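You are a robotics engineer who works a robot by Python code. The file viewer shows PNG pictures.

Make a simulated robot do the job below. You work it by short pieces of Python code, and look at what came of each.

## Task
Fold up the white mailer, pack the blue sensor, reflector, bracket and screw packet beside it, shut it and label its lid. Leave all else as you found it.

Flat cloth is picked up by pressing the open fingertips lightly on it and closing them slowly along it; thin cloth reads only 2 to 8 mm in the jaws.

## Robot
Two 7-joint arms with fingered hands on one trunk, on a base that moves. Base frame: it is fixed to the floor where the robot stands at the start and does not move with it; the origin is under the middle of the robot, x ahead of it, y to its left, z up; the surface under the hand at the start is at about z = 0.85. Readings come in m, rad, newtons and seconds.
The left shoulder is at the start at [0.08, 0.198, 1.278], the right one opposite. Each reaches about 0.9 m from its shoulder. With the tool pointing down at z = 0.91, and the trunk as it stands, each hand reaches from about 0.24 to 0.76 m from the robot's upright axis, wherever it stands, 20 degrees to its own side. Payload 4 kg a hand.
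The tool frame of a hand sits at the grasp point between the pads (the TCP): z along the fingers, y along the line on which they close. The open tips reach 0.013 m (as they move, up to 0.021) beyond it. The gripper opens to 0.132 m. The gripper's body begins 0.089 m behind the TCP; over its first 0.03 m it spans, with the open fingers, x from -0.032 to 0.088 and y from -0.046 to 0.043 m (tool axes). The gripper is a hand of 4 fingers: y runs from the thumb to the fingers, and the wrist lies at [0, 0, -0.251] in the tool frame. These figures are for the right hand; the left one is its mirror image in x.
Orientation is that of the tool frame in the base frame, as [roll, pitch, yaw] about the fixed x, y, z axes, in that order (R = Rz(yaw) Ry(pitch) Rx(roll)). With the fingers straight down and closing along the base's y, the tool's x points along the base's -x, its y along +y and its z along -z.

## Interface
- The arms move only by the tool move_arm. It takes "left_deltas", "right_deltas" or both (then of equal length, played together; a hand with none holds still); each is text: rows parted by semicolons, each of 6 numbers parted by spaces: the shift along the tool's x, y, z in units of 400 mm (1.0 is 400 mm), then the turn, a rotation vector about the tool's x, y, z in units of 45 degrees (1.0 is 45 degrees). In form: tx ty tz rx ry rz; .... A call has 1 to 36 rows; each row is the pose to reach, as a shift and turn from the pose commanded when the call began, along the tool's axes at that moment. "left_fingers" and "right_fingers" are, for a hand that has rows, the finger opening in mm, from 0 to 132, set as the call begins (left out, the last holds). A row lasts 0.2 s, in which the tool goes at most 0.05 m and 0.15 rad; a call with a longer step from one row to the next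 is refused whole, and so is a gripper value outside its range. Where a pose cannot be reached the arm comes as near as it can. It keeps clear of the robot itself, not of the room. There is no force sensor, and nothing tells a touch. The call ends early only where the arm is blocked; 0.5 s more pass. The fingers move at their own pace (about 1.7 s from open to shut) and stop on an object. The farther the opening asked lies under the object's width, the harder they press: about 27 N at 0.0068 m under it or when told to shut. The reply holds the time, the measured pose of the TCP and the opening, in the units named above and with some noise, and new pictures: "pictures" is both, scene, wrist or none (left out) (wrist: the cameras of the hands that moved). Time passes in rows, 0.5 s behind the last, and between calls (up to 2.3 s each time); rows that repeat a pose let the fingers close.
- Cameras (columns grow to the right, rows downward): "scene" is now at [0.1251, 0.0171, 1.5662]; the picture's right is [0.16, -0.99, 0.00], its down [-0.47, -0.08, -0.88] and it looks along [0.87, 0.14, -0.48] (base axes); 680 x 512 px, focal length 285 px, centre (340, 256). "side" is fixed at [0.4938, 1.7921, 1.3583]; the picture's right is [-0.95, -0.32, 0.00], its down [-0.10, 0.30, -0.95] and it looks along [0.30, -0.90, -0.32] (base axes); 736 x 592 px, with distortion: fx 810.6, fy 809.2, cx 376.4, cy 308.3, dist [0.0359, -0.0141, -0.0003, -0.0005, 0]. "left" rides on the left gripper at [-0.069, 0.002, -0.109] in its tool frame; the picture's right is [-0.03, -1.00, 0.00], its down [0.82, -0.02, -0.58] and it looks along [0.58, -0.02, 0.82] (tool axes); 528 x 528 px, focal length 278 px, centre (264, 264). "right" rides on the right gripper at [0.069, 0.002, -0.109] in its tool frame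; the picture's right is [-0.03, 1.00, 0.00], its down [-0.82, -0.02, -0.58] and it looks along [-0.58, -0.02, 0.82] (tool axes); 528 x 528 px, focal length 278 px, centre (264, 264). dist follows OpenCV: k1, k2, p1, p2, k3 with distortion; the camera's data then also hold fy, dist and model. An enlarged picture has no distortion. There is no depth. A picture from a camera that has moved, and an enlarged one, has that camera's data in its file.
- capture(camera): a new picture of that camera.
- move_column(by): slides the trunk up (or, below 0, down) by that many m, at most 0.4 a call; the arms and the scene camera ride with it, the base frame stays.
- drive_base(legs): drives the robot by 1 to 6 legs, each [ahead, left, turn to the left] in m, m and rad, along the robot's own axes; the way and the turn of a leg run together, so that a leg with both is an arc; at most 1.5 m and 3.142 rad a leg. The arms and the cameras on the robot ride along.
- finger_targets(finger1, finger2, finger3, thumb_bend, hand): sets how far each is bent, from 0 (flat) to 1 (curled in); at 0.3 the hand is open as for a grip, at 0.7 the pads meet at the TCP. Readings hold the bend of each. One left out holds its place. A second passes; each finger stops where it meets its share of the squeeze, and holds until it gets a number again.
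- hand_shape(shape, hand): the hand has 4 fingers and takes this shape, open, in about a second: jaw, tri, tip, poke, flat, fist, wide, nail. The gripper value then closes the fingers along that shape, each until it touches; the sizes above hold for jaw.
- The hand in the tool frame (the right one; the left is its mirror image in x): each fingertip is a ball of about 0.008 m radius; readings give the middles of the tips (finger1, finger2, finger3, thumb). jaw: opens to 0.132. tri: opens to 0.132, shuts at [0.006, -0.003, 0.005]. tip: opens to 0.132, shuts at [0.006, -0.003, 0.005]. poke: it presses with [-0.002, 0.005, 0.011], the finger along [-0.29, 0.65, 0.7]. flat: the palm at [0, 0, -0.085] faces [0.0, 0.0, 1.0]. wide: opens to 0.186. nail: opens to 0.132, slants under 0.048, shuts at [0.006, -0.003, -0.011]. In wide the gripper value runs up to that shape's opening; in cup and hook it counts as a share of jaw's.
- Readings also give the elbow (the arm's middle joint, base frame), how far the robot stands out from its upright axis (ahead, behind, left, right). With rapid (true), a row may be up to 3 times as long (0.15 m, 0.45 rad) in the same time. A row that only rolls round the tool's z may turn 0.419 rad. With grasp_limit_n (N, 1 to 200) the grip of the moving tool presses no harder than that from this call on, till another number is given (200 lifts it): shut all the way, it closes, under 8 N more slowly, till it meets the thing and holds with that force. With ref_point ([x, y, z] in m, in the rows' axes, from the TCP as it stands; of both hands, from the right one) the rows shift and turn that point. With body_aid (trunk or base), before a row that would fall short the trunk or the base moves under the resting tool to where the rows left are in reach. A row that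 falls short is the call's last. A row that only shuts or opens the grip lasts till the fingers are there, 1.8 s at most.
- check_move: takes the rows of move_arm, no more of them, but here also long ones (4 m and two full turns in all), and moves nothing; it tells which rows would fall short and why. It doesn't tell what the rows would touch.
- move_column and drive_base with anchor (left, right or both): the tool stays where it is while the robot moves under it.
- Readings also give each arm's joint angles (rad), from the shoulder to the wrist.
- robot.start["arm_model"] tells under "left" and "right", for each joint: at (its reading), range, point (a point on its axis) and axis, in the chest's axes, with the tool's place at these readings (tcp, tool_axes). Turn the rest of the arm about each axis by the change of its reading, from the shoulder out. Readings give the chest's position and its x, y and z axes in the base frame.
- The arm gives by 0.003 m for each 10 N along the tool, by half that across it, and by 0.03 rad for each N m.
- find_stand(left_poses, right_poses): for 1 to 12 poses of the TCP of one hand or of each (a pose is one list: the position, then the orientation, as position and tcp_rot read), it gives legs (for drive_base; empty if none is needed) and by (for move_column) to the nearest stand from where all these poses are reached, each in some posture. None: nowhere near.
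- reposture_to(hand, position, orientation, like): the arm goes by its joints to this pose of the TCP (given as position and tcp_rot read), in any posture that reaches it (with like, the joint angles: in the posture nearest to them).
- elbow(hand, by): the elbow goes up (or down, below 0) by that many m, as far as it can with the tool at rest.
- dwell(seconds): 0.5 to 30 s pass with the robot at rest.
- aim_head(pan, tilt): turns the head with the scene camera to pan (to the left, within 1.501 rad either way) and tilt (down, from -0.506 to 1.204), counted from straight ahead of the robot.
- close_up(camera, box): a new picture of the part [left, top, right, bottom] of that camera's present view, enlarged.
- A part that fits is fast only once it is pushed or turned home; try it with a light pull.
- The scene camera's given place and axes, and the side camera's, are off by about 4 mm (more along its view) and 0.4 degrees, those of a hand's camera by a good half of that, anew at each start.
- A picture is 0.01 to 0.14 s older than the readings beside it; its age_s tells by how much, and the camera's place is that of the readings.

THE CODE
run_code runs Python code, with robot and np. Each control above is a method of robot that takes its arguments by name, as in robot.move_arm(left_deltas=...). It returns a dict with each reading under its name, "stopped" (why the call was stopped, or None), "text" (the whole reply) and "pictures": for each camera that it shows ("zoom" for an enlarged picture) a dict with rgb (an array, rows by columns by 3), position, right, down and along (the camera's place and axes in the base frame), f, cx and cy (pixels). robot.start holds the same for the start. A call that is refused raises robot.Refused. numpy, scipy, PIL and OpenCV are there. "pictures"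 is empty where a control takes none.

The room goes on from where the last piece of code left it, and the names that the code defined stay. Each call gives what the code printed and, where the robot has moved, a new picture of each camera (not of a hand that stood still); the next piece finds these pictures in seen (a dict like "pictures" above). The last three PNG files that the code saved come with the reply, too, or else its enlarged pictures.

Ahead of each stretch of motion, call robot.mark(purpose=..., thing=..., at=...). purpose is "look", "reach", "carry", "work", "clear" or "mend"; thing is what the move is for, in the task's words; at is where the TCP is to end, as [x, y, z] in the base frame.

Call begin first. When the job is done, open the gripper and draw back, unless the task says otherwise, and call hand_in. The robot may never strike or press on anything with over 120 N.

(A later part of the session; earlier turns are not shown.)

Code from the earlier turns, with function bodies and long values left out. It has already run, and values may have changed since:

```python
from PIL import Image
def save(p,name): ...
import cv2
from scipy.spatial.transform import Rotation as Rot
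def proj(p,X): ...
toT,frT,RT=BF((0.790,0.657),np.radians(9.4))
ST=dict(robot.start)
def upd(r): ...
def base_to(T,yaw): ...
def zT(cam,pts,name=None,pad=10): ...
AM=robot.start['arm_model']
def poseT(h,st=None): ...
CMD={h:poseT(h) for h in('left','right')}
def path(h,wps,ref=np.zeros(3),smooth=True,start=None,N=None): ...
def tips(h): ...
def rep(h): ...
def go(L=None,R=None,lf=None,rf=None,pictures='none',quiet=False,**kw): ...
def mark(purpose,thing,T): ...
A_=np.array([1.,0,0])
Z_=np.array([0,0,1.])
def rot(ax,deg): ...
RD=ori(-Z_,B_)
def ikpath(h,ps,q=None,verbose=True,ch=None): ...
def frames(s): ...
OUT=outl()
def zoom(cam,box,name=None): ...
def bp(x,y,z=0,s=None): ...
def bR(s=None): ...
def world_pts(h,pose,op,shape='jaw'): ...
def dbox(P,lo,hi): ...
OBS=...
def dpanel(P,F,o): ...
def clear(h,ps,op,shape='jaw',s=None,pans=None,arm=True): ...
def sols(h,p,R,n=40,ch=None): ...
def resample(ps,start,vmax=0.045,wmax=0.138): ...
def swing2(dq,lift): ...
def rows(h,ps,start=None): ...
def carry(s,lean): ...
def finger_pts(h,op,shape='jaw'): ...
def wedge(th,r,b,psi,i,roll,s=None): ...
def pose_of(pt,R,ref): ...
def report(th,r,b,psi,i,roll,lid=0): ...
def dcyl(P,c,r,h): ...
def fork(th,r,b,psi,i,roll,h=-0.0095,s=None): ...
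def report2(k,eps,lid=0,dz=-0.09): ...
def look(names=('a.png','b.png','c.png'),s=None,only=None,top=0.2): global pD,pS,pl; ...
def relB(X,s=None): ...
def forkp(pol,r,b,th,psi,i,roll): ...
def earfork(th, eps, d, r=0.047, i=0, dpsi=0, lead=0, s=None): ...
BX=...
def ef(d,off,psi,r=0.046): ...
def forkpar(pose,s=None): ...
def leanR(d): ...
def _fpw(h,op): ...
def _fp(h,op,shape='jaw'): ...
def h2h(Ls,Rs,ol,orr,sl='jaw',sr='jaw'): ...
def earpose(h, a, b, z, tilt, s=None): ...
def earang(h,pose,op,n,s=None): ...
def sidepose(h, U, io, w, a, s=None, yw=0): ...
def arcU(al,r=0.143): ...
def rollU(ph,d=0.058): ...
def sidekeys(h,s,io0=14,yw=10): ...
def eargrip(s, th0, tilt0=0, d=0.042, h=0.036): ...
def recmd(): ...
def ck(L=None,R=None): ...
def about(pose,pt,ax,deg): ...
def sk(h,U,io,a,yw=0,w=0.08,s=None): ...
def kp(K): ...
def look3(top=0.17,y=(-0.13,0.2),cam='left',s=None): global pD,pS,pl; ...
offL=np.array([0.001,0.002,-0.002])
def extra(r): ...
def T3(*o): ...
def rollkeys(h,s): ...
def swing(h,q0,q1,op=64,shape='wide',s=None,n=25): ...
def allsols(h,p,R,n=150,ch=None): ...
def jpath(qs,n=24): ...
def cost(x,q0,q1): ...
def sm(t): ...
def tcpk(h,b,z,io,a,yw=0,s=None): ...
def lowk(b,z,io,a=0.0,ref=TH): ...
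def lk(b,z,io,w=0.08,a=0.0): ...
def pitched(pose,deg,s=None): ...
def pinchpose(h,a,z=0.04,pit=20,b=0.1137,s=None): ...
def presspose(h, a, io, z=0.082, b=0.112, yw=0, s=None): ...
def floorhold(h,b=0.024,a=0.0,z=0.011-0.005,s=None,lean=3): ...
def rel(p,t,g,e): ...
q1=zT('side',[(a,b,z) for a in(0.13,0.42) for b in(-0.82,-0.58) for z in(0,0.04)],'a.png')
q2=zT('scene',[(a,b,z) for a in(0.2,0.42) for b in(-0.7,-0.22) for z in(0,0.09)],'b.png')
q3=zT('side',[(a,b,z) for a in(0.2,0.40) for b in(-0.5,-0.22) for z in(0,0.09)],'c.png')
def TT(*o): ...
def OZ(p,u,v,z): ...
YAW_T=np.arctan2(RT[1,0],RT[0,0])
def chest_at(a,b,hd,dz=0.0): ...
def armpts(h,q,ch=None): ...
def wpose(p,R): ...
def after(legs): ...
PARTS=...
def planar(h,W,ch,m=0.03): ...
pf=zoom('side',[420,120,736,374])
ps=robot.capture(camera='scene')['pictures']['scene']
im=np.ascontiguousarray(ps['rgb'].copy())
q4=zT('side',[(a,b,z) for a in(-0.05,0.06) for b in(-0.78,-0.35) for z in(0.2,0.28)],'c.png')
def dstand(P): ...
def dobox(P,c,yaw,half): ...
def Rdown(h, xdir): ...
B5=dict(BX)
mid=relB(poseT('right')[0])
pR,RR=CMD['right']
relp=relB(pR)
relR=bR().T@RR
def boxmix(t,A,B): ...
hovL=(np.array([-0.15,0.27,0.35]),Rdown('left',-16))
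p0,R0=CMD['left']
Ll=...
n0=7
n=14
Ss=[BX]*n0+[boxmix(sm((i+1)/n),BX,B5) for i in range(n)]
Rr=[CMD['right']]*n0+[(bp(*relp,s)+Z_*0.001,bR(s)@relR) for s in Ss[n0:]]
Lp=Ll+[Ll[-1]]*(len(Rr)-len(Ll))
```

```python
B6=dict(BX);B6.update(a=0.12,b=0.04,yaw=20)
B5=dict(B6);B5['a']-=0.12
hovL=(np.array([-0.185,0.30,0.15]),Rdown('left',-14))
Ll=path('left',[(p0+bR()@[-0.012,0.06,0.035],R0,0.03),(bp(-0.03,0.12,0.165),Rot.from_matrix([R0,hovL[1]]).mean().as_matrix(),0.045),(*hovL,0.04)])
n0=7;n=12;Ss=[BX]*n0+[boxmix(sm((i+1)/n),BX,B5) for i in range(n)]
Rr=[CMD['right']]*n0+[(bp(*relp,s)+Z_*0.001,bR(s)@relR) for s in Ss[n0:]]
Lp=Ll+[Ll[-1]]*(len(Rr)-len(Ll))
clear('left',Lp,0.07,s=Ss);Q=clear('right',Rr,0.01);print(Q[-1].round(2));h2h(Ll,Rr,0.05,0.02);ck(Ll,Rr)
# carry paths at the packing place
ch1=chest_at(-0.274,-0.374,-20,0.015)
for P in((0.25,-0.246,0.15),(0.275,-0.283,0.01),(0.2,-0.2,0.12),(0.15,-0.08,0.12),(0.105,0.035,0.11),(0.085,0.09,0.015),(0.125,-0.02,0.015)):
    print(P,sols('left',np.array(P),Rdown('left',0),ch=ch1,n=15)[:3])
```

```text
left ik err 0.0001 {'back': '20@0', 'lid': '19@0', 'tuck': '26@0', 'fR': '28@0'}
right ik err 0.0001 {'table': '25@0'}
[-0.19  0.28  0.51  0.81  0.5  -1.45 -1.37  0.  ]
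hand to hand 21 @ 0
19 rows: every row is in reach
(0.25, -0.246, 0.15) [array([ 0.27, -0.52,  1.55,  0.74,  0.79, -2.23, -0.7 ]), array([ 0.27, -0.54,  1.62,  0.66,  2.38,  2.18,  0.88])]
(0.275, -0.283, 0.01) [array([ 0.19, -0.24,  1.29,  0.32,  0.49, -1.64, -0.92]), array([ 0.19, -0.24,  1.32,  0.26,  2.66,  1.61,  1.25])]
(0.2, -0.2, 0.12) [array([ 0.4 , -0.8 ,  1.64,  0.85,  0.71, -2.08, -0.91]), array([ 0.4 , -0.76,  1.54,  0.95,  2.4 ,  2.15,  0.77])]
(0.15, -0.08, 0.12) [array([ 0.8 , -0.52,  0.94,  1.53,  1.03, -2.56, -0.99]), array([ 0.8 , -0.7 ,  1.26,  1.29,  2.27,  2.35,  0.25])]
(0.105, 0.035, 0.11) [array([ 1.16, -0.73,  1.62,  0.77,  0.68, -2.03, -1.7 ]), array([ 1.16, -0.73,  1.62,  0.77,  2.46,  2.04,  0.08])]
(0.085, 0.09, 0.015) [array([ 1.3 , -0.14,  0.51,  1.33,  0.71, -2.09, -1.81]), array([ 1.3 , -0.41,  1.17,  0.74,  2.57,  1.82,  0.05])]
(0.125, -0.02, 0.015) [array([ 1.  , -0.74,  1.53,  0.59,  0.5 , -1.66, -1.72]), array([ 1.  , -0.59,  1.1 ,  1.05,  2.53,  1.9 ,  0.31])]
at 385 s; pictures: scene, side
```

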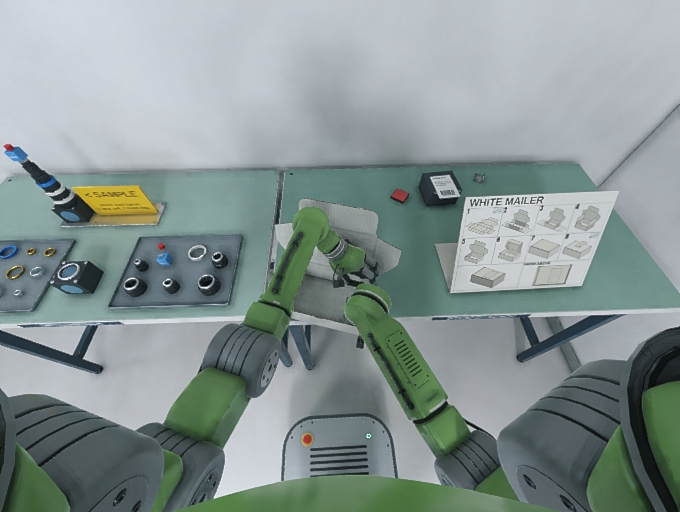

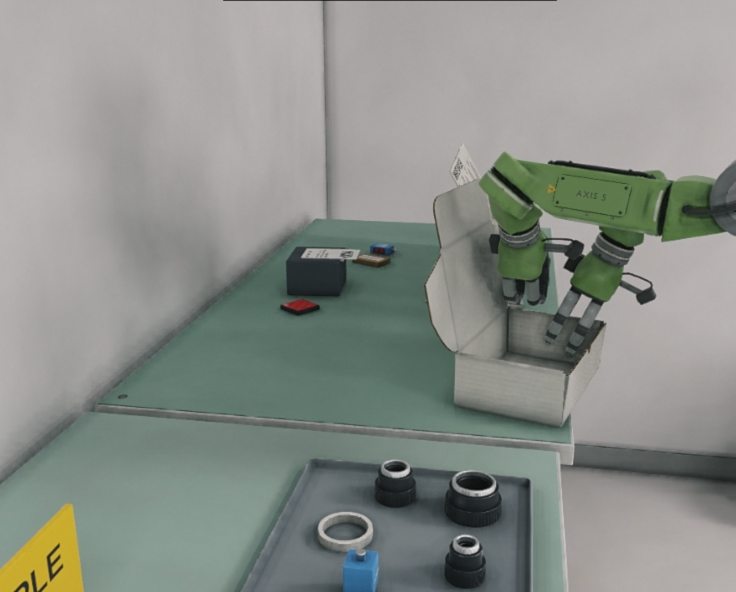

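```python
mark('carry','white mailer',Rr[-1][0]+A_*0.12)
r=go(Ll,Rr,lf=80,rf=0,grasp_limit_n=14)
BX.update(B5);look(top=0.25);print(relB(tips('right')))
```

```text
TEXT ["left joints allow a turn about the tool's z of: [2.094, -4.189]", "right joints allow a turn about the tool's z of: [4.363, -1.571]"]
left at [-0.1865  0.2972  0.1531] err mm [-1.456  -2.7555  3.1   ] rot err [ 0.0006 -0.0001  0.0003] open 0.0788 
 q [0.271, -0.422, 1.3, 1.094, 1.051, -2.585, -1.031] elbow [-0.4763  0.2161  0.3206] 
 tips tool [[-0.0188, 0.0478, 0.0052], [0.0184, 0.0476, 0.0043], [0.0175, -0.0486, 0.0051], [-0.0189, -0.0478, 0.005]] 
 tips T [[-216.2, 255.4, 147.9], [-180.1, 246.6, 148.8], [-157.7, 340.2, 148.0], [-193.2, 348.2, 148.1]]
right at [ 0.0217 -0.074   0.0443] err mm [ 0.4924  0.8697 -0.3359] rot err [-0.0022 -0.0009 -0.0027] open 0.0051 
 q [-0.185, 0.244, 0.569, 0.803, 0.501, -1.468, -1.365] elbow [-0.3695 -0.1635  0.3008] 
 tips tool [[0.018, 0.0111, 0.0051], [-0.0185, 0.0103, 0.0047], [-0.0176, -0.0099, 0.0053], [0.0181, -0.0081, 0.0051]] 
 tips T [[3.8, -69.4, 32.8], [35.3, -57.3, 46.8], [42.4, -76.3, 46.0], [11.0, -87.2, 32.8]]
[[-0.0338 -0.1041  0.0328]
 [-0.0001 -0.1036  0.0468]
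 [ 0.0001 -0.1238  0.046 ]
 [-0.0332 -0.1233  0.0328]]
at 390 s; pictures: scene, right, left, side, a.png, b.png
```

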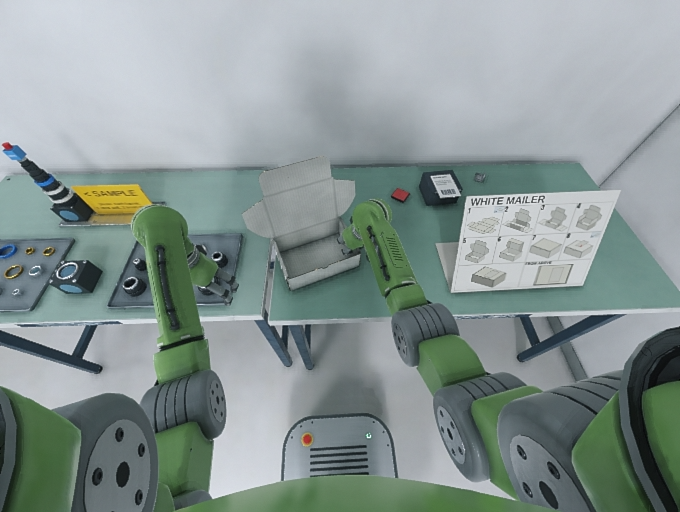

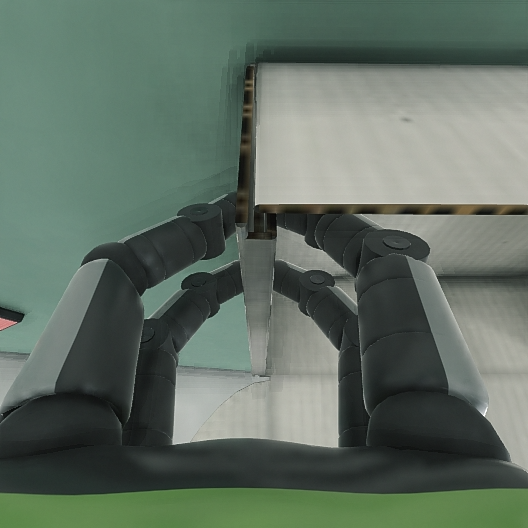

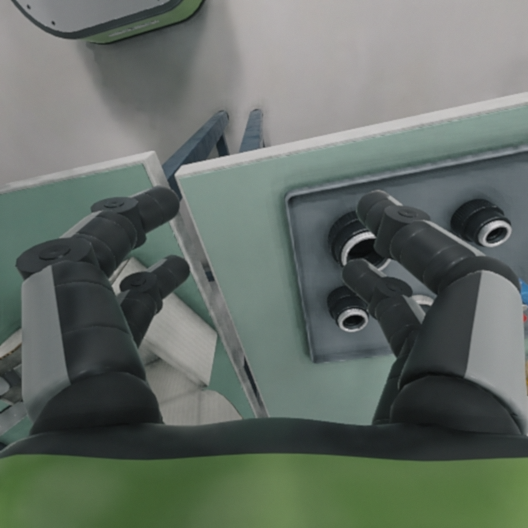

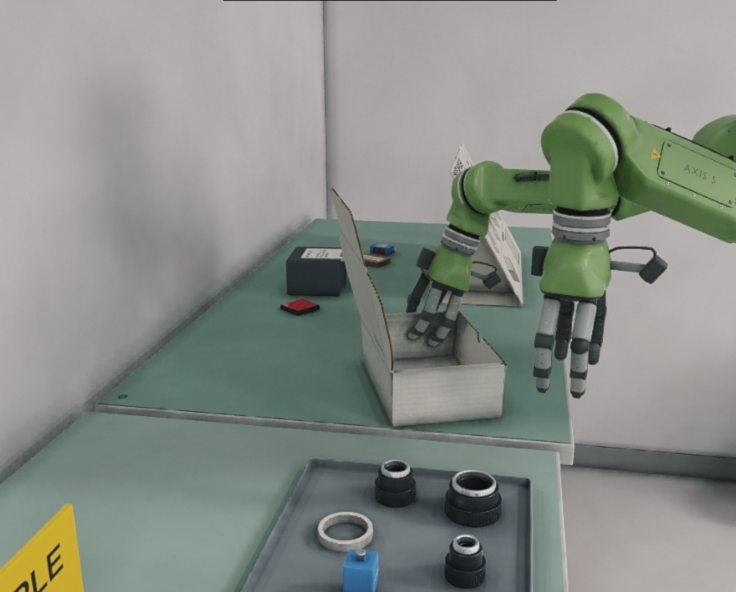

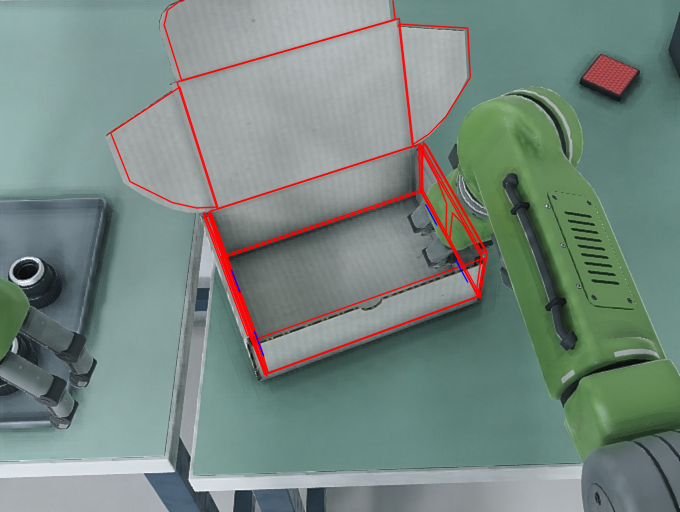

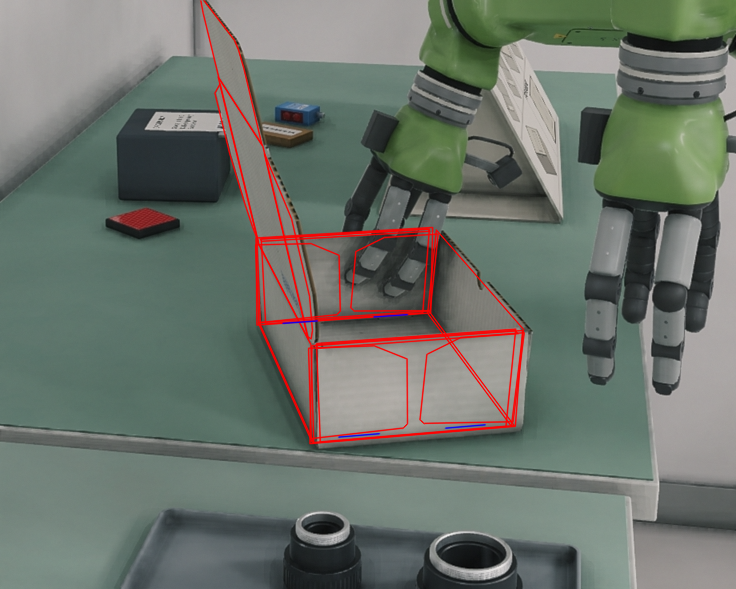

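```python
old={h:poseT(h) for h in('left','right')};oldC=dict(CMD)
def ride(r0):
    # carry the commanded poses along with the base
    for h in CMD:
        p,R=poseT(h);p0,R0=r0[h];c,Rc=CMD[h];M=R@R0.T;CMD[h]=(p+M@(c-p0),M@Rc)
def drive(legs,**kw):
    r0={h:poseT(h) for h in CMD};r=upd(robot.drive_base(legs=legs,**kw));ride(r0)
    x,y,hh=ST['robot x, y, heading'];print('stopped',r['stopped'],'base T',toT([x,y,.85])[:2].round(4),'heading',round(np.degrees(hh-YAW_T),2),'trunk',ST['trunk travel left (down, up)']);return r
r=drive([[0.12,0.0,0.0]])
BX.update(B6);look(top=0.25);print(relB(tips('right')))
```

```text
stopped None base T [-0.5125 -0.001 ] heading -0.23 trunk [-0.813, 0.027]
[[-0.0339 -0.1071  0.0334]
 [-0.0002 -0.1066  0.0474]
 [-0.0001 -0.1269  0.0466]
 [-0.0333 -0.1263  0.0335]]
at 392 s; pictures: scene, right, left, side, a.png, b.png
```

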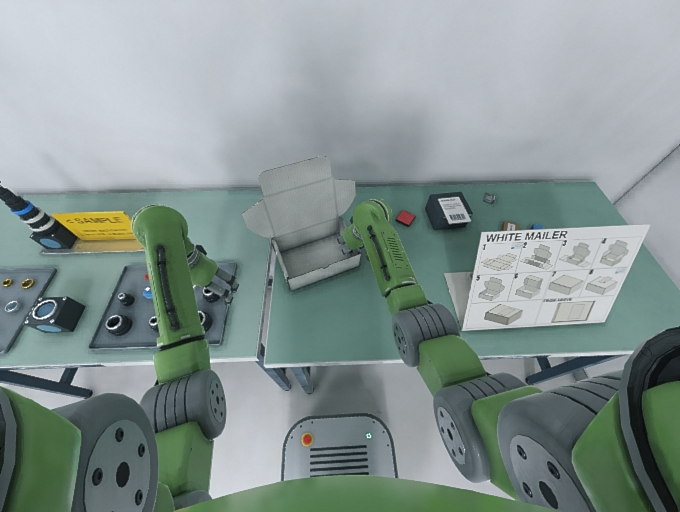

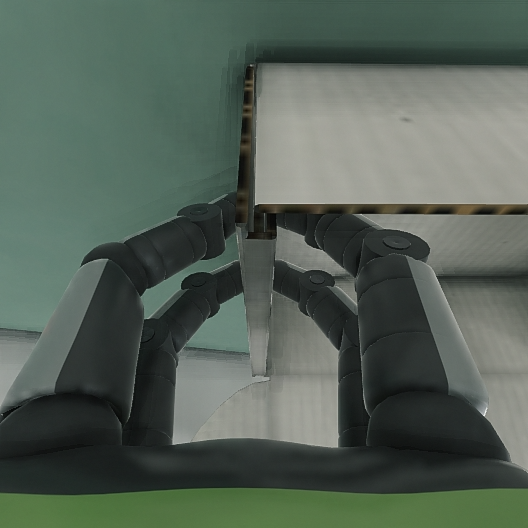

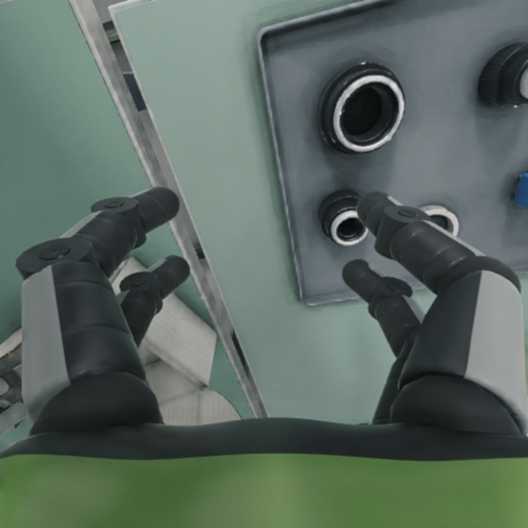

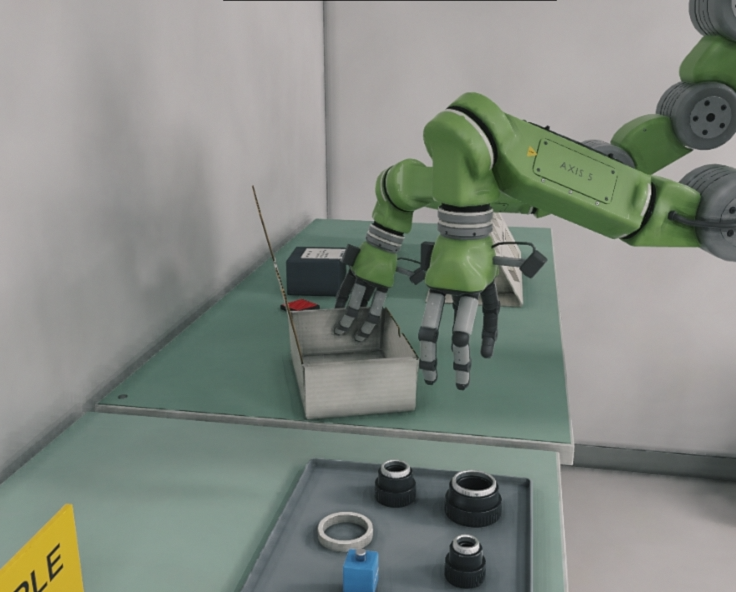

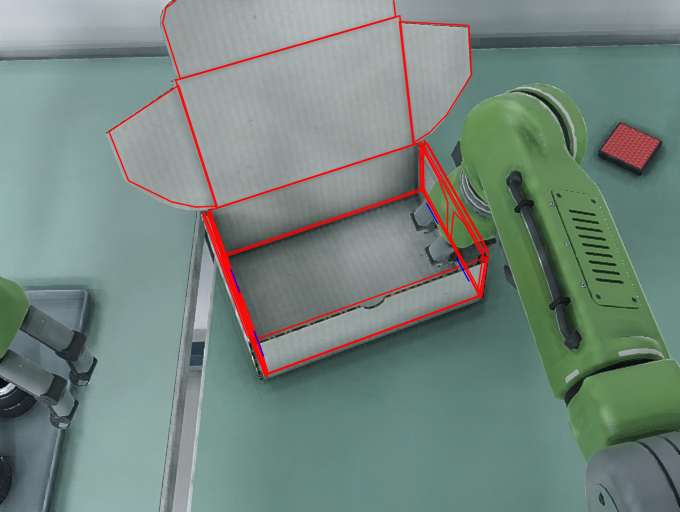

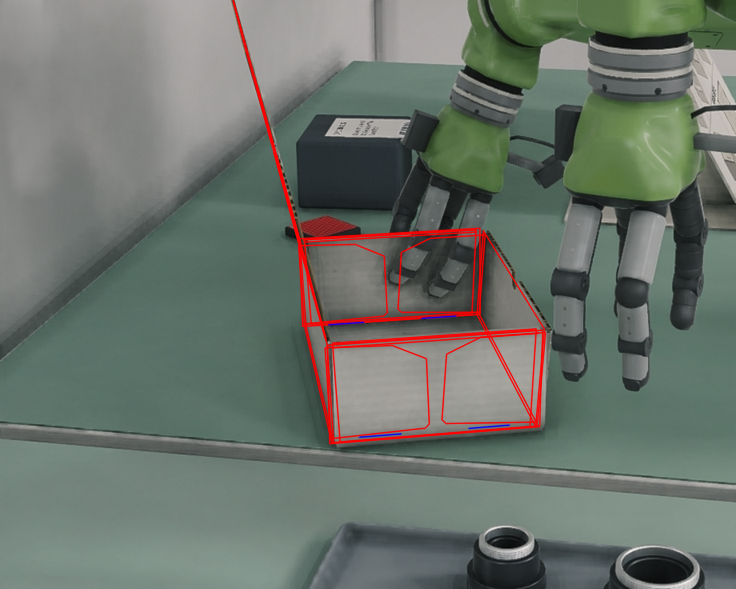

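```python
p0,R0=CMD['right'];shR=np.array([-0.433,-0.2,0])
def onarc(sh,r,d,z):return np.array([sh[0]+r*np.cos(np.radians(d)),sh[1]+r*np.sin(np.radians(d)),z])
Rr=[CMD['right']]*2+path('right',[(p0-0.075*R0[:,2],R0,0.025),(onarc(shR,0.40,8,0.11),Rdown('right',8),0.045),(onarc(shR,0.31,-22,0.075),Rdown('right',-20),0.045),(onarc(shR,0.305,-58,0.06),Rdown('right',-50),0.045)])
Q=clear('right',Rr,0.04,s=BX);print(Q[-1].round(2))
if ck(None,Rr):
    mark('clear','white mailer',Rr[-1][0]);r=go(None,Rr,rf=40)
    print(base_to((-0.515,-0.374),YAW_T-np.radians(20)))
```

```text
right ik err 0.0001 {'table': '26@0', 'stand': '16@12', 'base': '23@0', 'front': '13@0', 'eFR': '14@2', 'eBR': '17@0', 'oR': '17@2', 'gR': '14@3', 'iR': '12@3'}
[ 1.01 -0.68  1.11  1.35  0.79 -2.22 -0.92  0.  ]
18 rows: every row is in reach
TEXT ["right joints allow a turn about the tool's z of: [0.0, -2.443]", "stopped in row 16 (right hand): the arm was blocked (arm near the robot's body); the commanded pose is now the measured one"]
STOPPED stopped in row 16 (right hand): the arm was blocked (arm near the robot's body); the commanded pose is now the measured one
right at [-0.1637 -0.3392  0.0691] err mm [107.6733 119.4364   9.1   ] rot err [ 0.0052 -0.0091  0.44  ] open 0.04 
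 q [0.487, -0.733, 1.197, 1.316, 0.801, -2.218, -0.836] elbow [-0.4366 -0.1994  0.2917] 
 tips tool [[0.018, 0.0277, 0.0049], [-0.0182, 0.0279, 0.0059], [-0.0178, -0.0279, 0.0047], [0.0183, -0.0286, 0.005]] 
 tips T [[-168.4, -306.5, 64.4], [-135.4, -321.5, 63.5], [-159.2, -372.0, 64.2], [-192.3, -357.5, 63.8]]
[0.06351486994719781, -0.369459066254057, -0.3450049007113989]
at 397 s; pictures: scene, right, side
```

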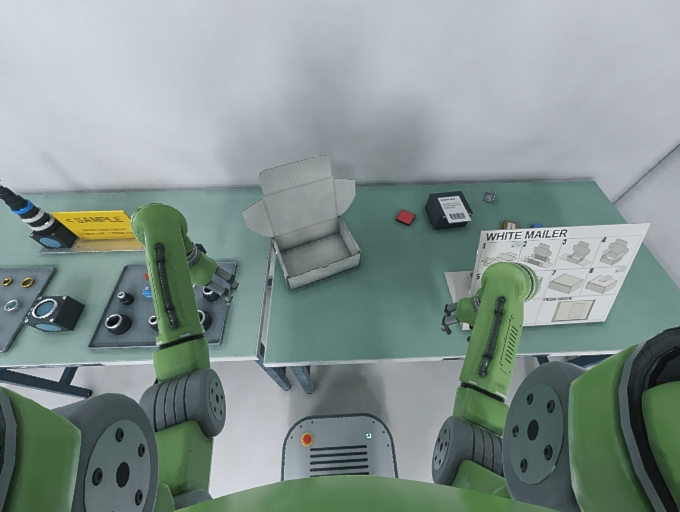

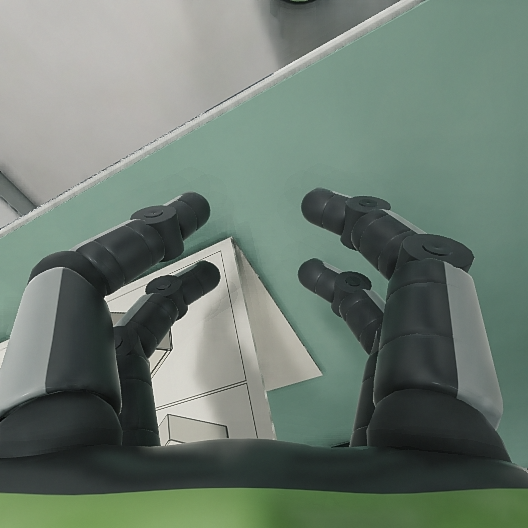

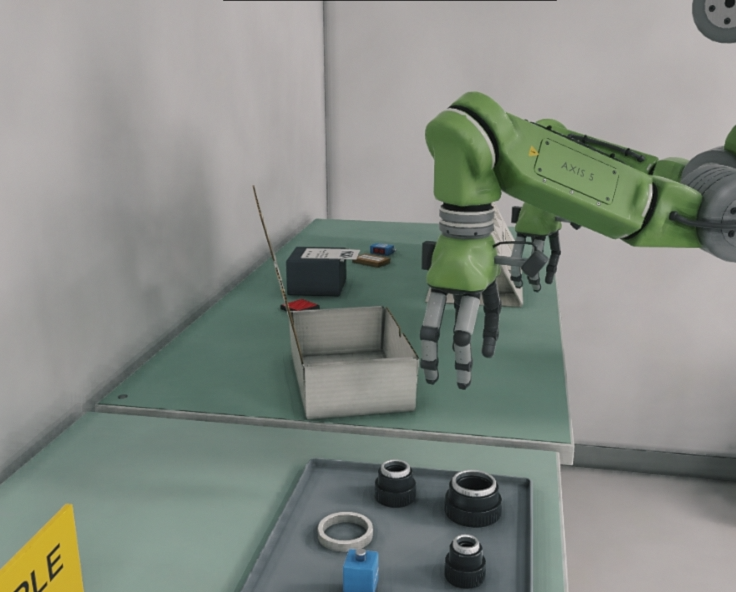

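```python
recmd()
def baseT():
    x,y,hh=ST['robot x, y, heading'];return np.r_[toT([x,y,.85])[:2],np.degrees(hh-YAW_T)]
def legs_to(*tg):
    x,y,h=baseT();h=np.radians(h);out=[]
    for a,b,hd in tg:
        d=np.array([a-x,b-y]);t=np.radians(hd)-h;m=h+t/2;k=1 if abs(t)<1e-4 else (t/2)/np.sin(t/2)
        out.append([float(k*(d[0]*np.cos(m)+d[1]*np.sin(m))),float(k*(-d[0]*np.sin(m)+d[1]*np.cos(m))),float(t)]);x,y,h=a,b,h+t
    return out
def drivecheck(legs,s=None,ops=dict(left=0.08,right=0.04)):
    x,y,h=baseT();h=np.radians(h);x0,y0,h0=x,y,h;pts={}
    for hd in CMD:
        P,r=world_pts(hd,poseT(hd),ops[hd]);A,ra=armpts(hd,ST[hd+'_joint angles']);pts[hd]=(np.vstack([P,A]),np.r_[r,ra])
    out={};F=frames(s or BX);i=0
    for f,l,t in legs:
        for k in range(20):
            m=h+t/40;x+=(f*np.cos(m)-l*np.sin(m))/20;y+=(f*np.sin(m)+l*np.cos(m))/20;h+=t/20;i+=1
            for hd,(P,r) in pts.items():
                Q=(P-[x0,y0,0])@rot(Z_,np.degrees(h-h0)).T+[x,y,0]
                D={k_:(g(Q)-r).min() for k_,g in OBS.items()};D['box']=min((dpanel(Q,F[k_],OUT[k_])-r).min() for k_ in OUT)
                for k_,v in D.items():
                    if v<out.get((hd,k_),(9,))[0]:out[(hd,k_)]=(v,i)
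            for lg in((-0.155,0.15),(-0.155,0.26),(-0.155,-1.03)):
                q=np.abs(rot(Z_,-np.degrees(h))[:2,:2]@(np.array(lg)-[x,y]))-0.2;v=np.linalg.norm(np.maximum(q,0))-0.075-0.025
                if v<out.get(('base','leg'),(9,))[0]:out[('base','leg')]=(v,i)
    print({k:'%d@%d'%(v*1000,i) for k,(v,i) in out.items() if v<0.06},np.round([x,y,np.degrees(h)],3))
legs=legs_to((-0.512,-0.17,-14),(-0.408,-0.302,-30));print(legs);drivecheck(legs)
```

```text
[[0.021629946320930016, -0.16803706470298094, -0.24028514559173914], [0.14635025682147296, -0.08370088340820565, -0.27925268031909267]]
{('left', 'box'): '58@31', ('right', 'table'): '55@3', ('right', 'stand'): '13@2', ('base', 'leg'): '38@7'} [ -0.408  -0.302 -30.   ]
at 397 s; pictures: none, as the robot has not moved
```

```python
legs=legs_to((-0.528,-0.16,-17),(-0.408,-0.302,-30));drivecheck(legs)
mark('reach','reflector',(0.275,-0.283,0.01))
r=drive(legs)
pl=robot.capture(camera='left')['pictures']['left'];rep('left')
```

```text
{('left', 'box'): '58@29', ('right', 'table'): '55@3', ('right', 'stand'): '15@2', ('base', 'leg'): '40@7'} [ -0.408  -0.302 -30.   ]
stopped None base T [-0.4076 -0.3055] heading -30.03 trunk [-0.81, 0.03]
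left at [ 0.1245 -0.2726  0.1546] err mm [-2.0498 -0.5621  1.9956] rot err [-0. -0.  0.] open 0.0788 
 q [0.269, -0.422, 1.314, 1.082, 1.059, -2.597, -1.021] elbow [-0.1603 -0.1956  0.3192] 
 tips tool [[-0.0188, 0.0478, 0.0052], [0.0184, 0.0476, 0.0043], [0.0175, -0.0486, 0.0051], [-0.0189, -0.0478, 0.005]] 
 tips T [[77.8, -294.0, 149.2], [104.7, -319.6, 150.1], [170.8, -249.7, 149.7], [144.0, -225.0, 149.8]]
at 401 s; pictures: scene, right, left, side
```

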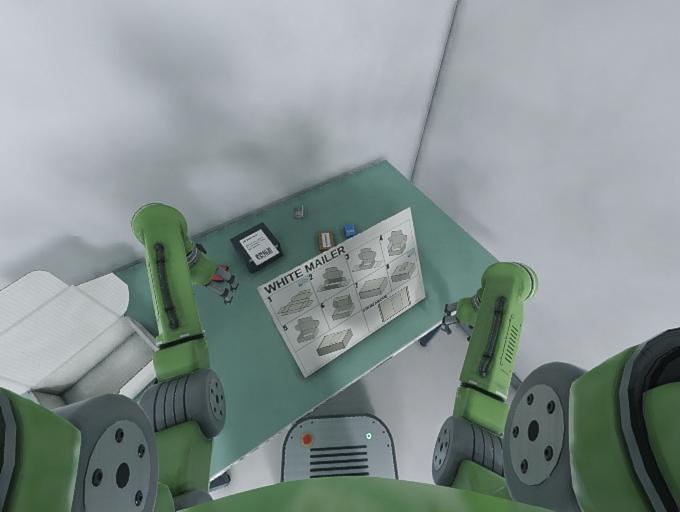

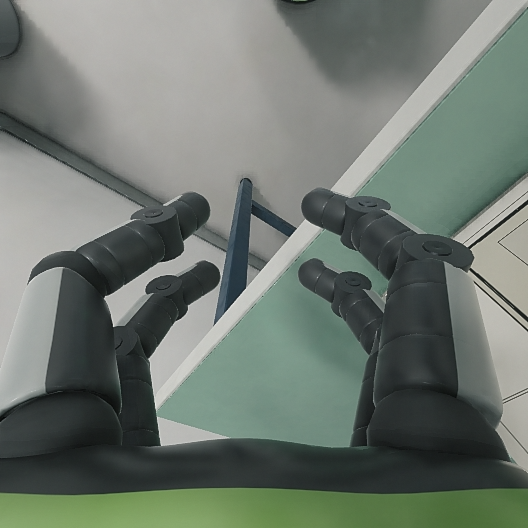

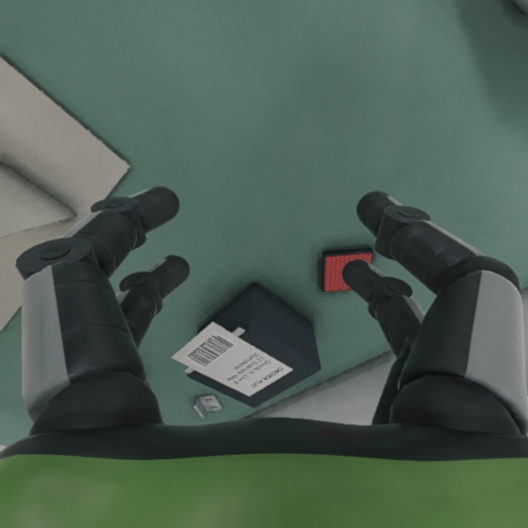

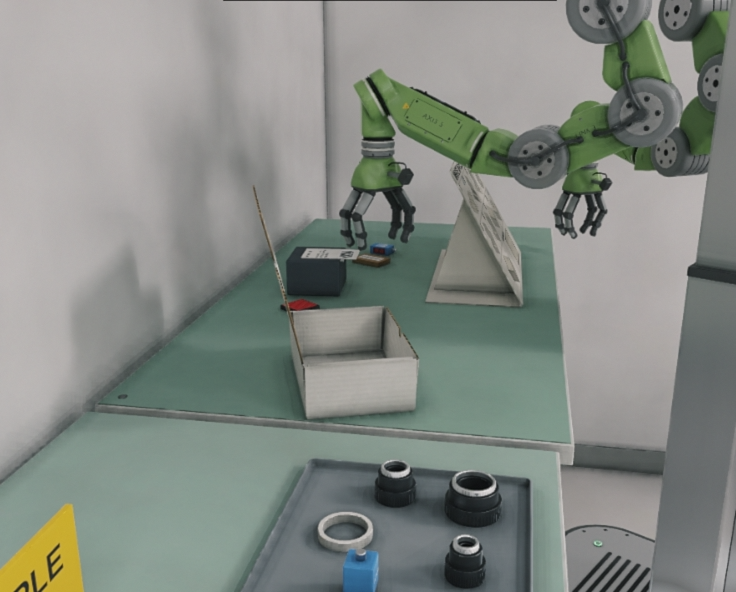

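```python
w1=zoom('scene',[280,190,380,265],'a.png');w2=zoom('left',[300,220,400,320],'b.png');w3=zoom('left',[160,270,330,440],'c.png')
```

```text
at 401 s; pictures: a.png, b.png, c.png
```

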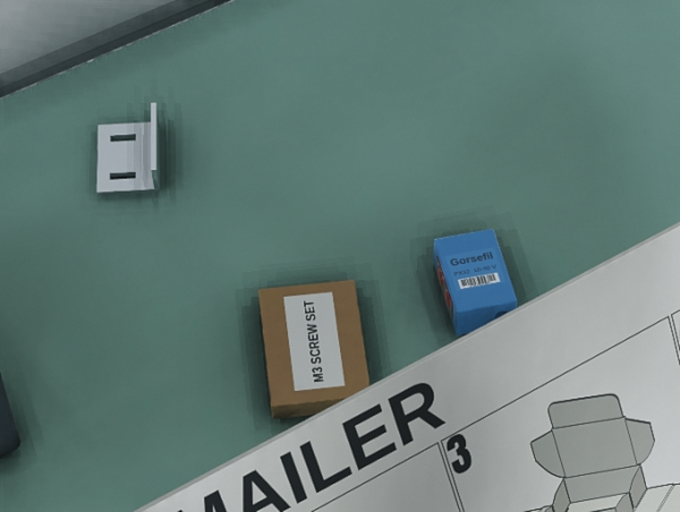

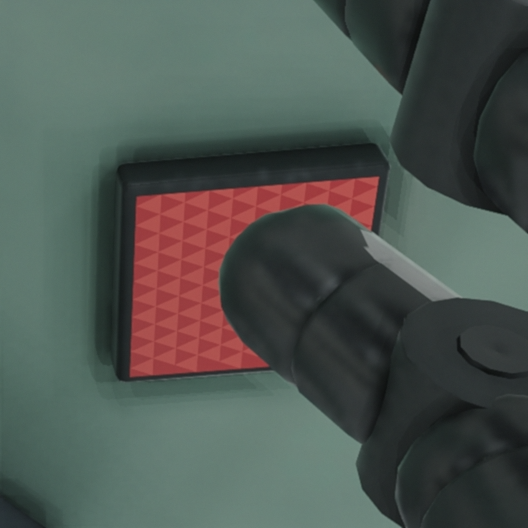

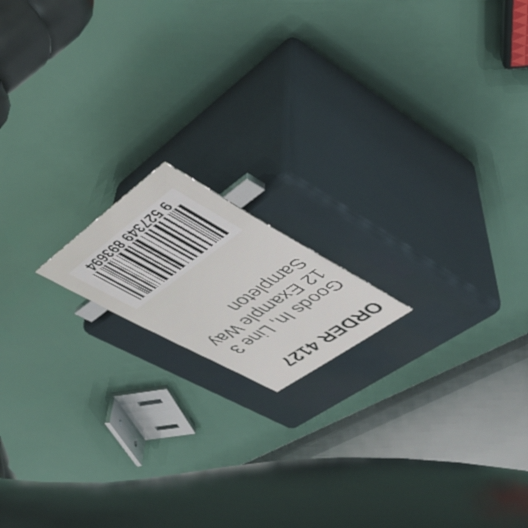

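```python
def rect(P,nm):
    P=np.array(P);e=np.roll(P,-1,0)-P;print(nm,'centre',P.mean(0).round(4),'sides',np.linalg.norm(e,axis=1).round(4),'dirs',np.degrees(np.arctan2(e[:,1],e[:,0])).round(1));return P
rf=[OZ(w2,u,v,0.0095) for u,v in((135,196),(380,176),(130,377))];print(np.round(rf,4),(rf[1]+rf[2])/2,np.degrees(np.arctan2(*(rf[1]-rf[0])[[1,0]])),np.degrees(np.arctan2(*(rf[2]-rf[0])[[1,0]])),np.linalg.norm(rf[1]-rf[0]),np.linalg.norm(rf[2]-rf[0]))
print('packet tri',TT((w1,272,404),(q1,537,349)),TT((w1,370,397),(q1,592,330)),TT((w1,259,289),(q1,417,332)))
print('sensor tri',TT((w1,434,238),(q1,499,270)),TT((w1,454,314),(q1,580,283)),TT((w1,516,305),(q1,608,267)),TT((w1,494,229),(q1,532,256)))
print('bracket tri',TT((w1,97,126),(w3,194,433)),TT((w1,97,192),(w3,166,389)),TT((w1,154,103),(w3,139,465)),TT((w1,155,169),(w3,107,419)))
print('label',[TT((w3,*a),(q3,*b)).round(4) for a,b in(((412,310),(399,177)),((279,391),(427,133)),((36,271),(683,140)),((166,163),(665,185)))])
print('label',[TT((w3,*a),(q2,*b)).round(4) for a,b in(((412,310),(256,240)),((279,391),(336,234)),((36,271),(380,322)),((166,163),(296,330)))])
```

```text
[[ 0.2474 -0.2916  0.0095]
 [ 0.2777 -0.2513  0.0095]
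 [ 0.2877 -0.3215  0.0095]] [ 0.2827 -0.2864  0.0095] 53.03167346008803 -36.52516549008082 0.05047998759675492 0.05012676941364985
packet tri [ 0.1743 -0.6048  0.0136] [ 0.1528 -0.6481  0.0125] [ 0.241  -0.6368  0.0111]
sensor tri [ 0.214  -0.7265  0.0217] [ 0.168 -0.708  0.021] [ 0.1565 -0.7374  0.022 ] [ 0.2013 -0.7555  0.0227]
bracket tri [ 0.3954 -0.6222  0.0051] [ 0.3538 -0.6     0.0042] [ 0.3821 -0.6524  0.0178] [ 0.3405 -0.6303  0.0157]
label [array([ 0.3001, -0.3897,  0.0774]), array([ 0.3057, -0.4618,  0.078 ]), array([ 0.1934, -0.4706,  0.0776]), array([ 0.1881, -0.3979,  0.0769])]
label [array([ 0.2986, -0.3893,  0.078 ]), array([ 0.3109, -0.4687,  0.0719]), array([ 0.1983, -0.4794,  0.0695]), array([ 0.1947, -0.4052,  0.067 ])]
at 401 s; pictures: none, as the robot has not moved
```

```python
def clr(h,ps,op,s=None,pans=None,q=None,ch=None):
    Q=ikpath(h,ps,q=q,verbose=False,ch=ch);out={};F=frames(s or BX)
    for i,pose in enumerate(ps):
        P,r=world_pts(h,pose,op if np.isscalar(op) else op[i]);A,ra=armpts(h,Q[i,:7],ch)
        D={k:(f(P)-r).min() for k,f in OBS.items()};D.update({'arm-'+k:(f(A)-ra).min() for k,f in OBS.items()})
        P=np.vstack([P,A]);r=np.r_[r,ra]
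        D.update({k:(dpanel(P,F[k],OUT[k])-r).min() for k in(pans or OUT)})
        for k,v in D.items():
            if v<out.get(k,(9,))[0]:out[k]=(v,i)
    print(h,len(ps),'rows, ik err',Q[:,7].max().round(4),'q2 min',Q[:,1].min().round(2),'end',Q[-1,:7].round(2),{k:'%d@%d'%(round(v*1000),i) for k,(v,i) in out.items() if v<0.04});return Q
Rg=Rdown('left',-36.5);G=np.array([0.280,-0.285,0.013])
La=path('left',[(np.array([0.235,-0.28,0.105]),Rg,0.04),(G+Z_*0.04+offL,Rg,0.03)])
Rb=Rdown('left',BX['yaw']);PB=bp(0.025,0.038,0.017)
Lc=path('left',[(G+Z_*0.05,Rg,0.02),(np.array([0.2,-0.15,0.112]),Rdown('left',-12),0.045),(bp(0.0,-0.04,0.115),Rdown('left',12),0.045),(PB+Z_*0.07,Rb,0.035),(PB,Rb,0.02)],start=(G,Rg))
Q=clr('left',La+[(G,Rg)],0.08);clr('left',Lc,0.062,q=Q[-1,:7])
if ck(La+[(G,Rg)]+Lc):
    r=go(La);w2=zoom('left',[170,110,360,300],'a.png')
```

```text
left 7 rows, ik err 0.0001 q2 min -0.22 end [ 0.32  0.52  0.36  0.61  0.56 -1.8  -1.44] {'table': '0@6', 'disp': '24@6'}
left 17 rows, ik err 0.0 q2 min -0.24 end [ 1.13  0.06  0.68  0.9   0.67 -2.01 -1.16] {'table': '4@16', 'disp': '26@0', 'base': '1@16', 'back': '23@16', 'lid': '12@16', 'tuck': '35@16', 'eFL': '11@16', 'eBL': '5@16', 'fL': '25@15', 'oL': '10@16', 'gL': '6@15', 'iL': '5@16', 'eFR': '28@9', 'eBR': '27@7', 'fR': '28@5', 'oR': '20@7', 'gR': '19@7', 'iR': '20@7'}
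24 rows: every row is in reach
TEXT ["left joints allow a turn about the tool's z of: [1.571, -4.363]"]
left at [ 0.2795 -0.2836  0.0523] err mm [-1.4597 -0.5638  1.3   ] rot err [-0.0005  0.0054 -0.003 ] open 0.0788 
 q [0.323, 0.422, 0.539, 0.646, 0.649, -1.969, -1.361] elbow [-0.0248 -0.2198  0.3313] 
 tips tool [[-0.0188, 0.0478, 0.0052], [0.0184, 0.0476, 0.0043], [0.0175, -0.0486, 0.0051], [-0.0189, -0.0478, 0.005]] 
 tips T [[235.9, -310.7, 47.3], [265.8, -332.7, 48.1], [322.6, -255.0, 47.0], [292.9, -233.9, 47.2]]
at 402 s; pictures: scene, left, side, a.png
```

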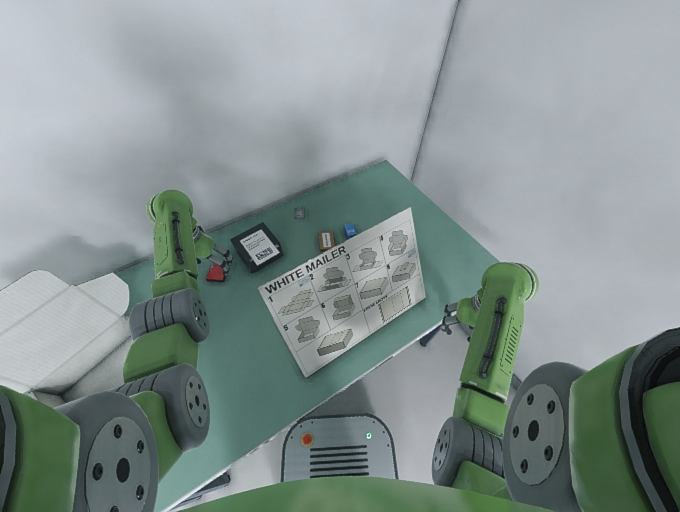

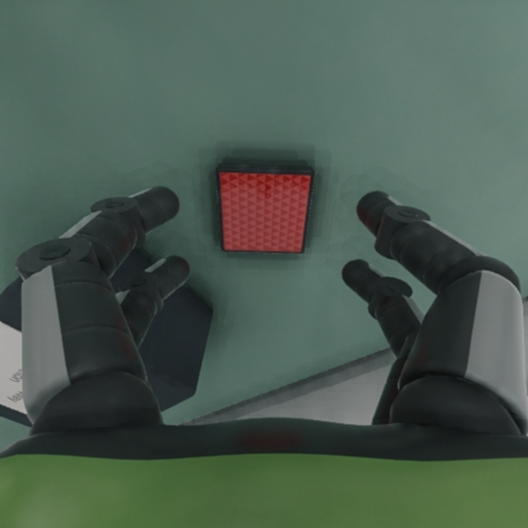

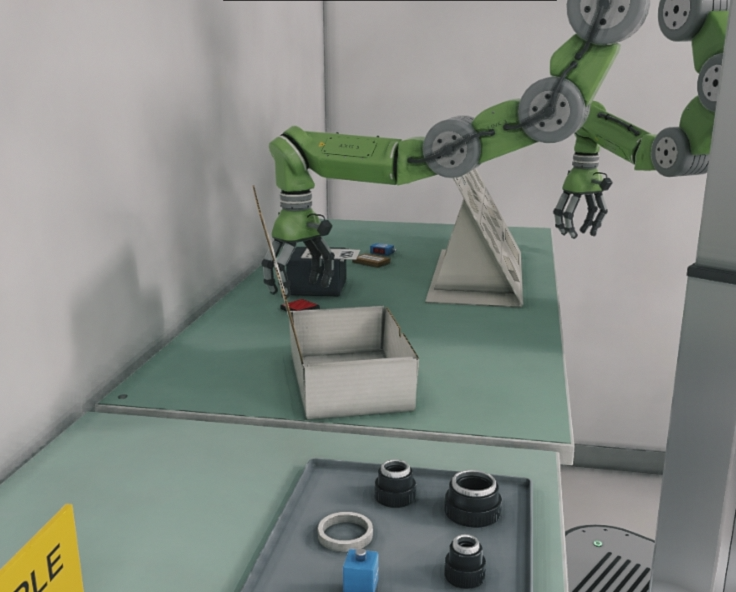

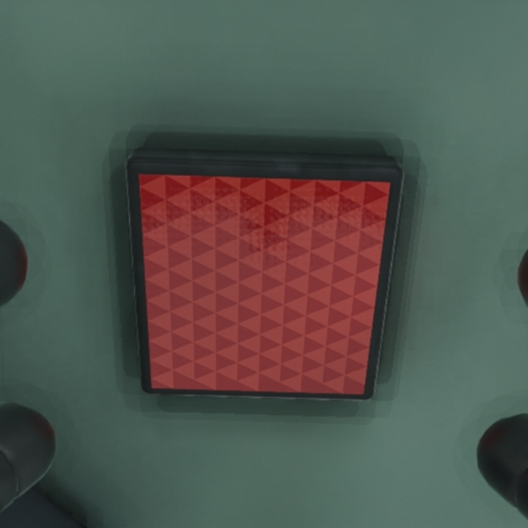

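```python
P=rect([OZ(w2,u,v,0.0095) for u,v in((139,174),(391,182),(366,392),(151,388))],'reflector')
def pick_down(h,C,R,ztip,speed=0.014):
    # C: where the tips' middle is to be (a,b); uses the present offset between command and reading
    p,Ra=poseT(h);err=p-CMD[h][0];tgt=np.array([C[0],C[1],ztip])-R@[0,0,0.005]-err
    return path(h,[(tgt+Z_*0.012,R,0.02),(tgt,R,0.007)])
Ld=pick_down('left',P.mean(0),Rg,0.0072)
r=go(Ld,quiet=True);print(tips('left').round(4))
r=go([Ld[-1]],lf=0,grasp_limit_n=15,quiet=True);print(tips('left').round(4),ST['left_opening'])
save(robot.capture(camera='left')['pictures']['left'],'a.png')
```

```text
reflector centre [ 0.2818 -0.2849  0.0095] sides [0.0498 0.0492 0.0504 0.0498] dirs [  53.1  -36.5 -126.2  142.8]
TEXT ["left joints allow a turn about the tool's z of: [1.571, -4.538]"]
[[ 0.2381 -0.3118  0.0082]
 [ 0.2681 -0.3338  0.0093]
 [ 0.3247 -0.2561  0.0086]
 [ 0.2951 -0.235   0.0086]]
TEXT ["left joints allow a turn about the tool's z of: [1.571, -4.538]"]
[[ 0.2462 -0.3022  0.0088]
 [ 0.2762 -0.3234  0.009 ]
 [ 0.3162 -0.2691  0.0089]
 [ 0.2862 -0.2486  0.0085]] 0.0514
at 405 s; pictures: scene, left, side, a.png
```

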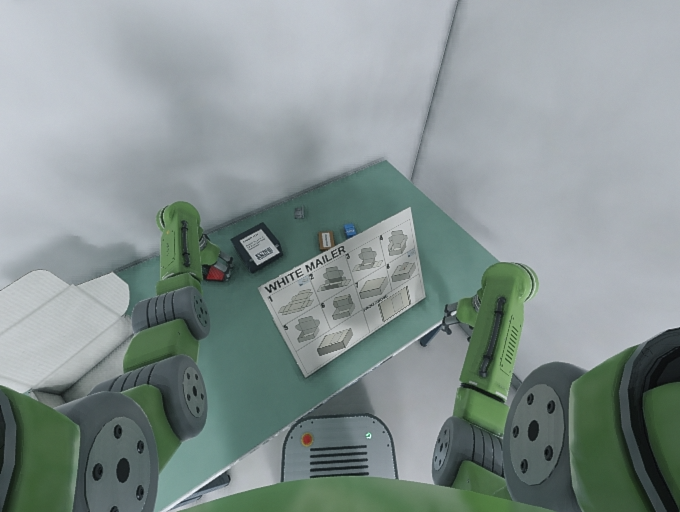

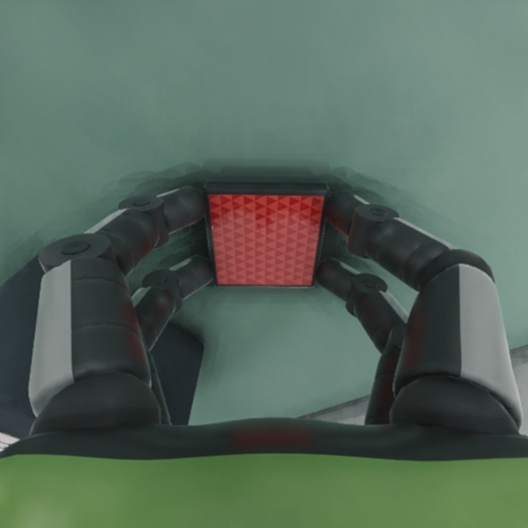

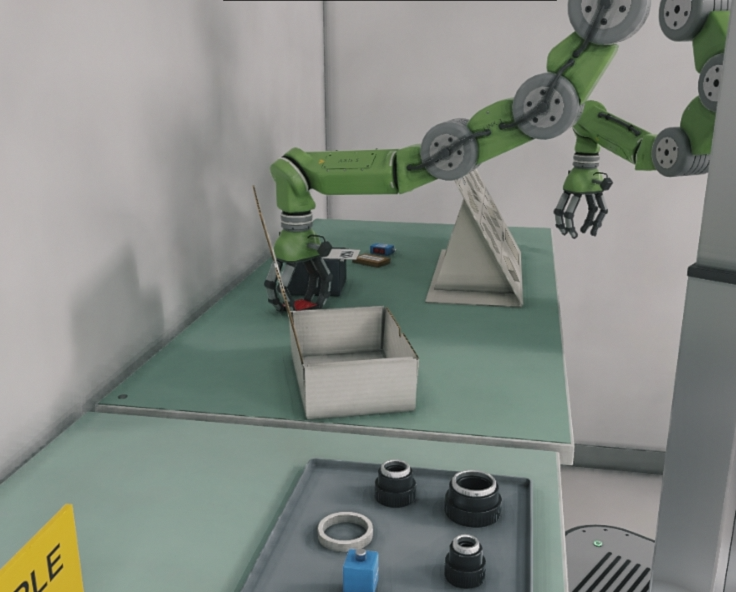

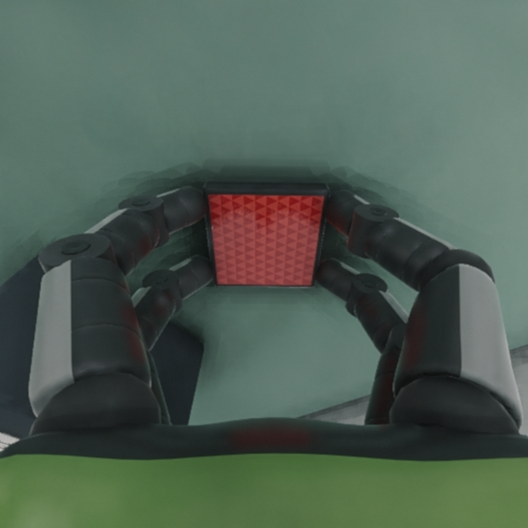

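```python
p,R=CMD['left'];PB=bp(0.024,0.036,0.017)
mark('carry','reflector',PB)
r=go(path('left',[(p+Z_*0.012,R,0.006),(p+Z_*0.04,R,0.015)]),quiet=True);print(ST['left_opening'])
if ST['left_opening']>0.049:
    Lc=path('left',[(np.array([0.2,-0.15,0.115]),Rdown('left',-12),0.04),(bp(0.0,-0.04,0.117),Rdown('left',12),0.04),(PB+Z_*0.075+offL,Rb,0.03)])
    clr('left',Lc,0.052)
    if ck(Lc):r=go(Lc)
save(robot.capture(camera='left')['pictures']['left'],'a.png')
```

```text
TEXT ["left joints allow a turn about the tool's z of: [1.571, -4.363]"]
0.05
left 12 rows, ik err 0.0 q2 min -0.26 end [ 1.13 -0.02  0.94  0.87  0.81 -2.25 -1.02] {'back': '27@11', 'lid': '27@11', 'tuck': '35@11', 'eBL': '33@11', 'fL': '35@11', 'oL': '35@11', 'gL': '30@11', 'iL': '29@11', 'eFR': '29@7', 'eBR': '31@5', 'fR': '25@3', 'oR': '23@5', 'gR': '21@5', 'iR': '23@5'}
12 rows: every row is in reach
TEXT ["left joints allow a turn about the tool's z of: [2.094, -4.189]"]
left at [0.1314 0.0853 0.0891] err mm [ 0.1537  1.2478 -0.9   ] rot err [-0.0025  0.0023 -0.0001] open 0.05 
 q [1.131, -0.045, 0.993, 0.831, 0.798, -2.229, -1.033] elbow [-0.1221 -0.0906  0.3153] 
 tips tool [[-0.0185, 0.0341, 0.0041], [0.0176, 0.0337, 0.005], [0.018, -0.0316, 0.0049], [-0.018, -0.0313, 0.005]] 
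 tips T [[125.7, 46.9, 85.1], [159.4, 59.6, 84.1], [137.5, 121.1, 84.1], [103.8, 108.5, 84.1]]
at 410 s; pictures: scene, left, side, a.png
```

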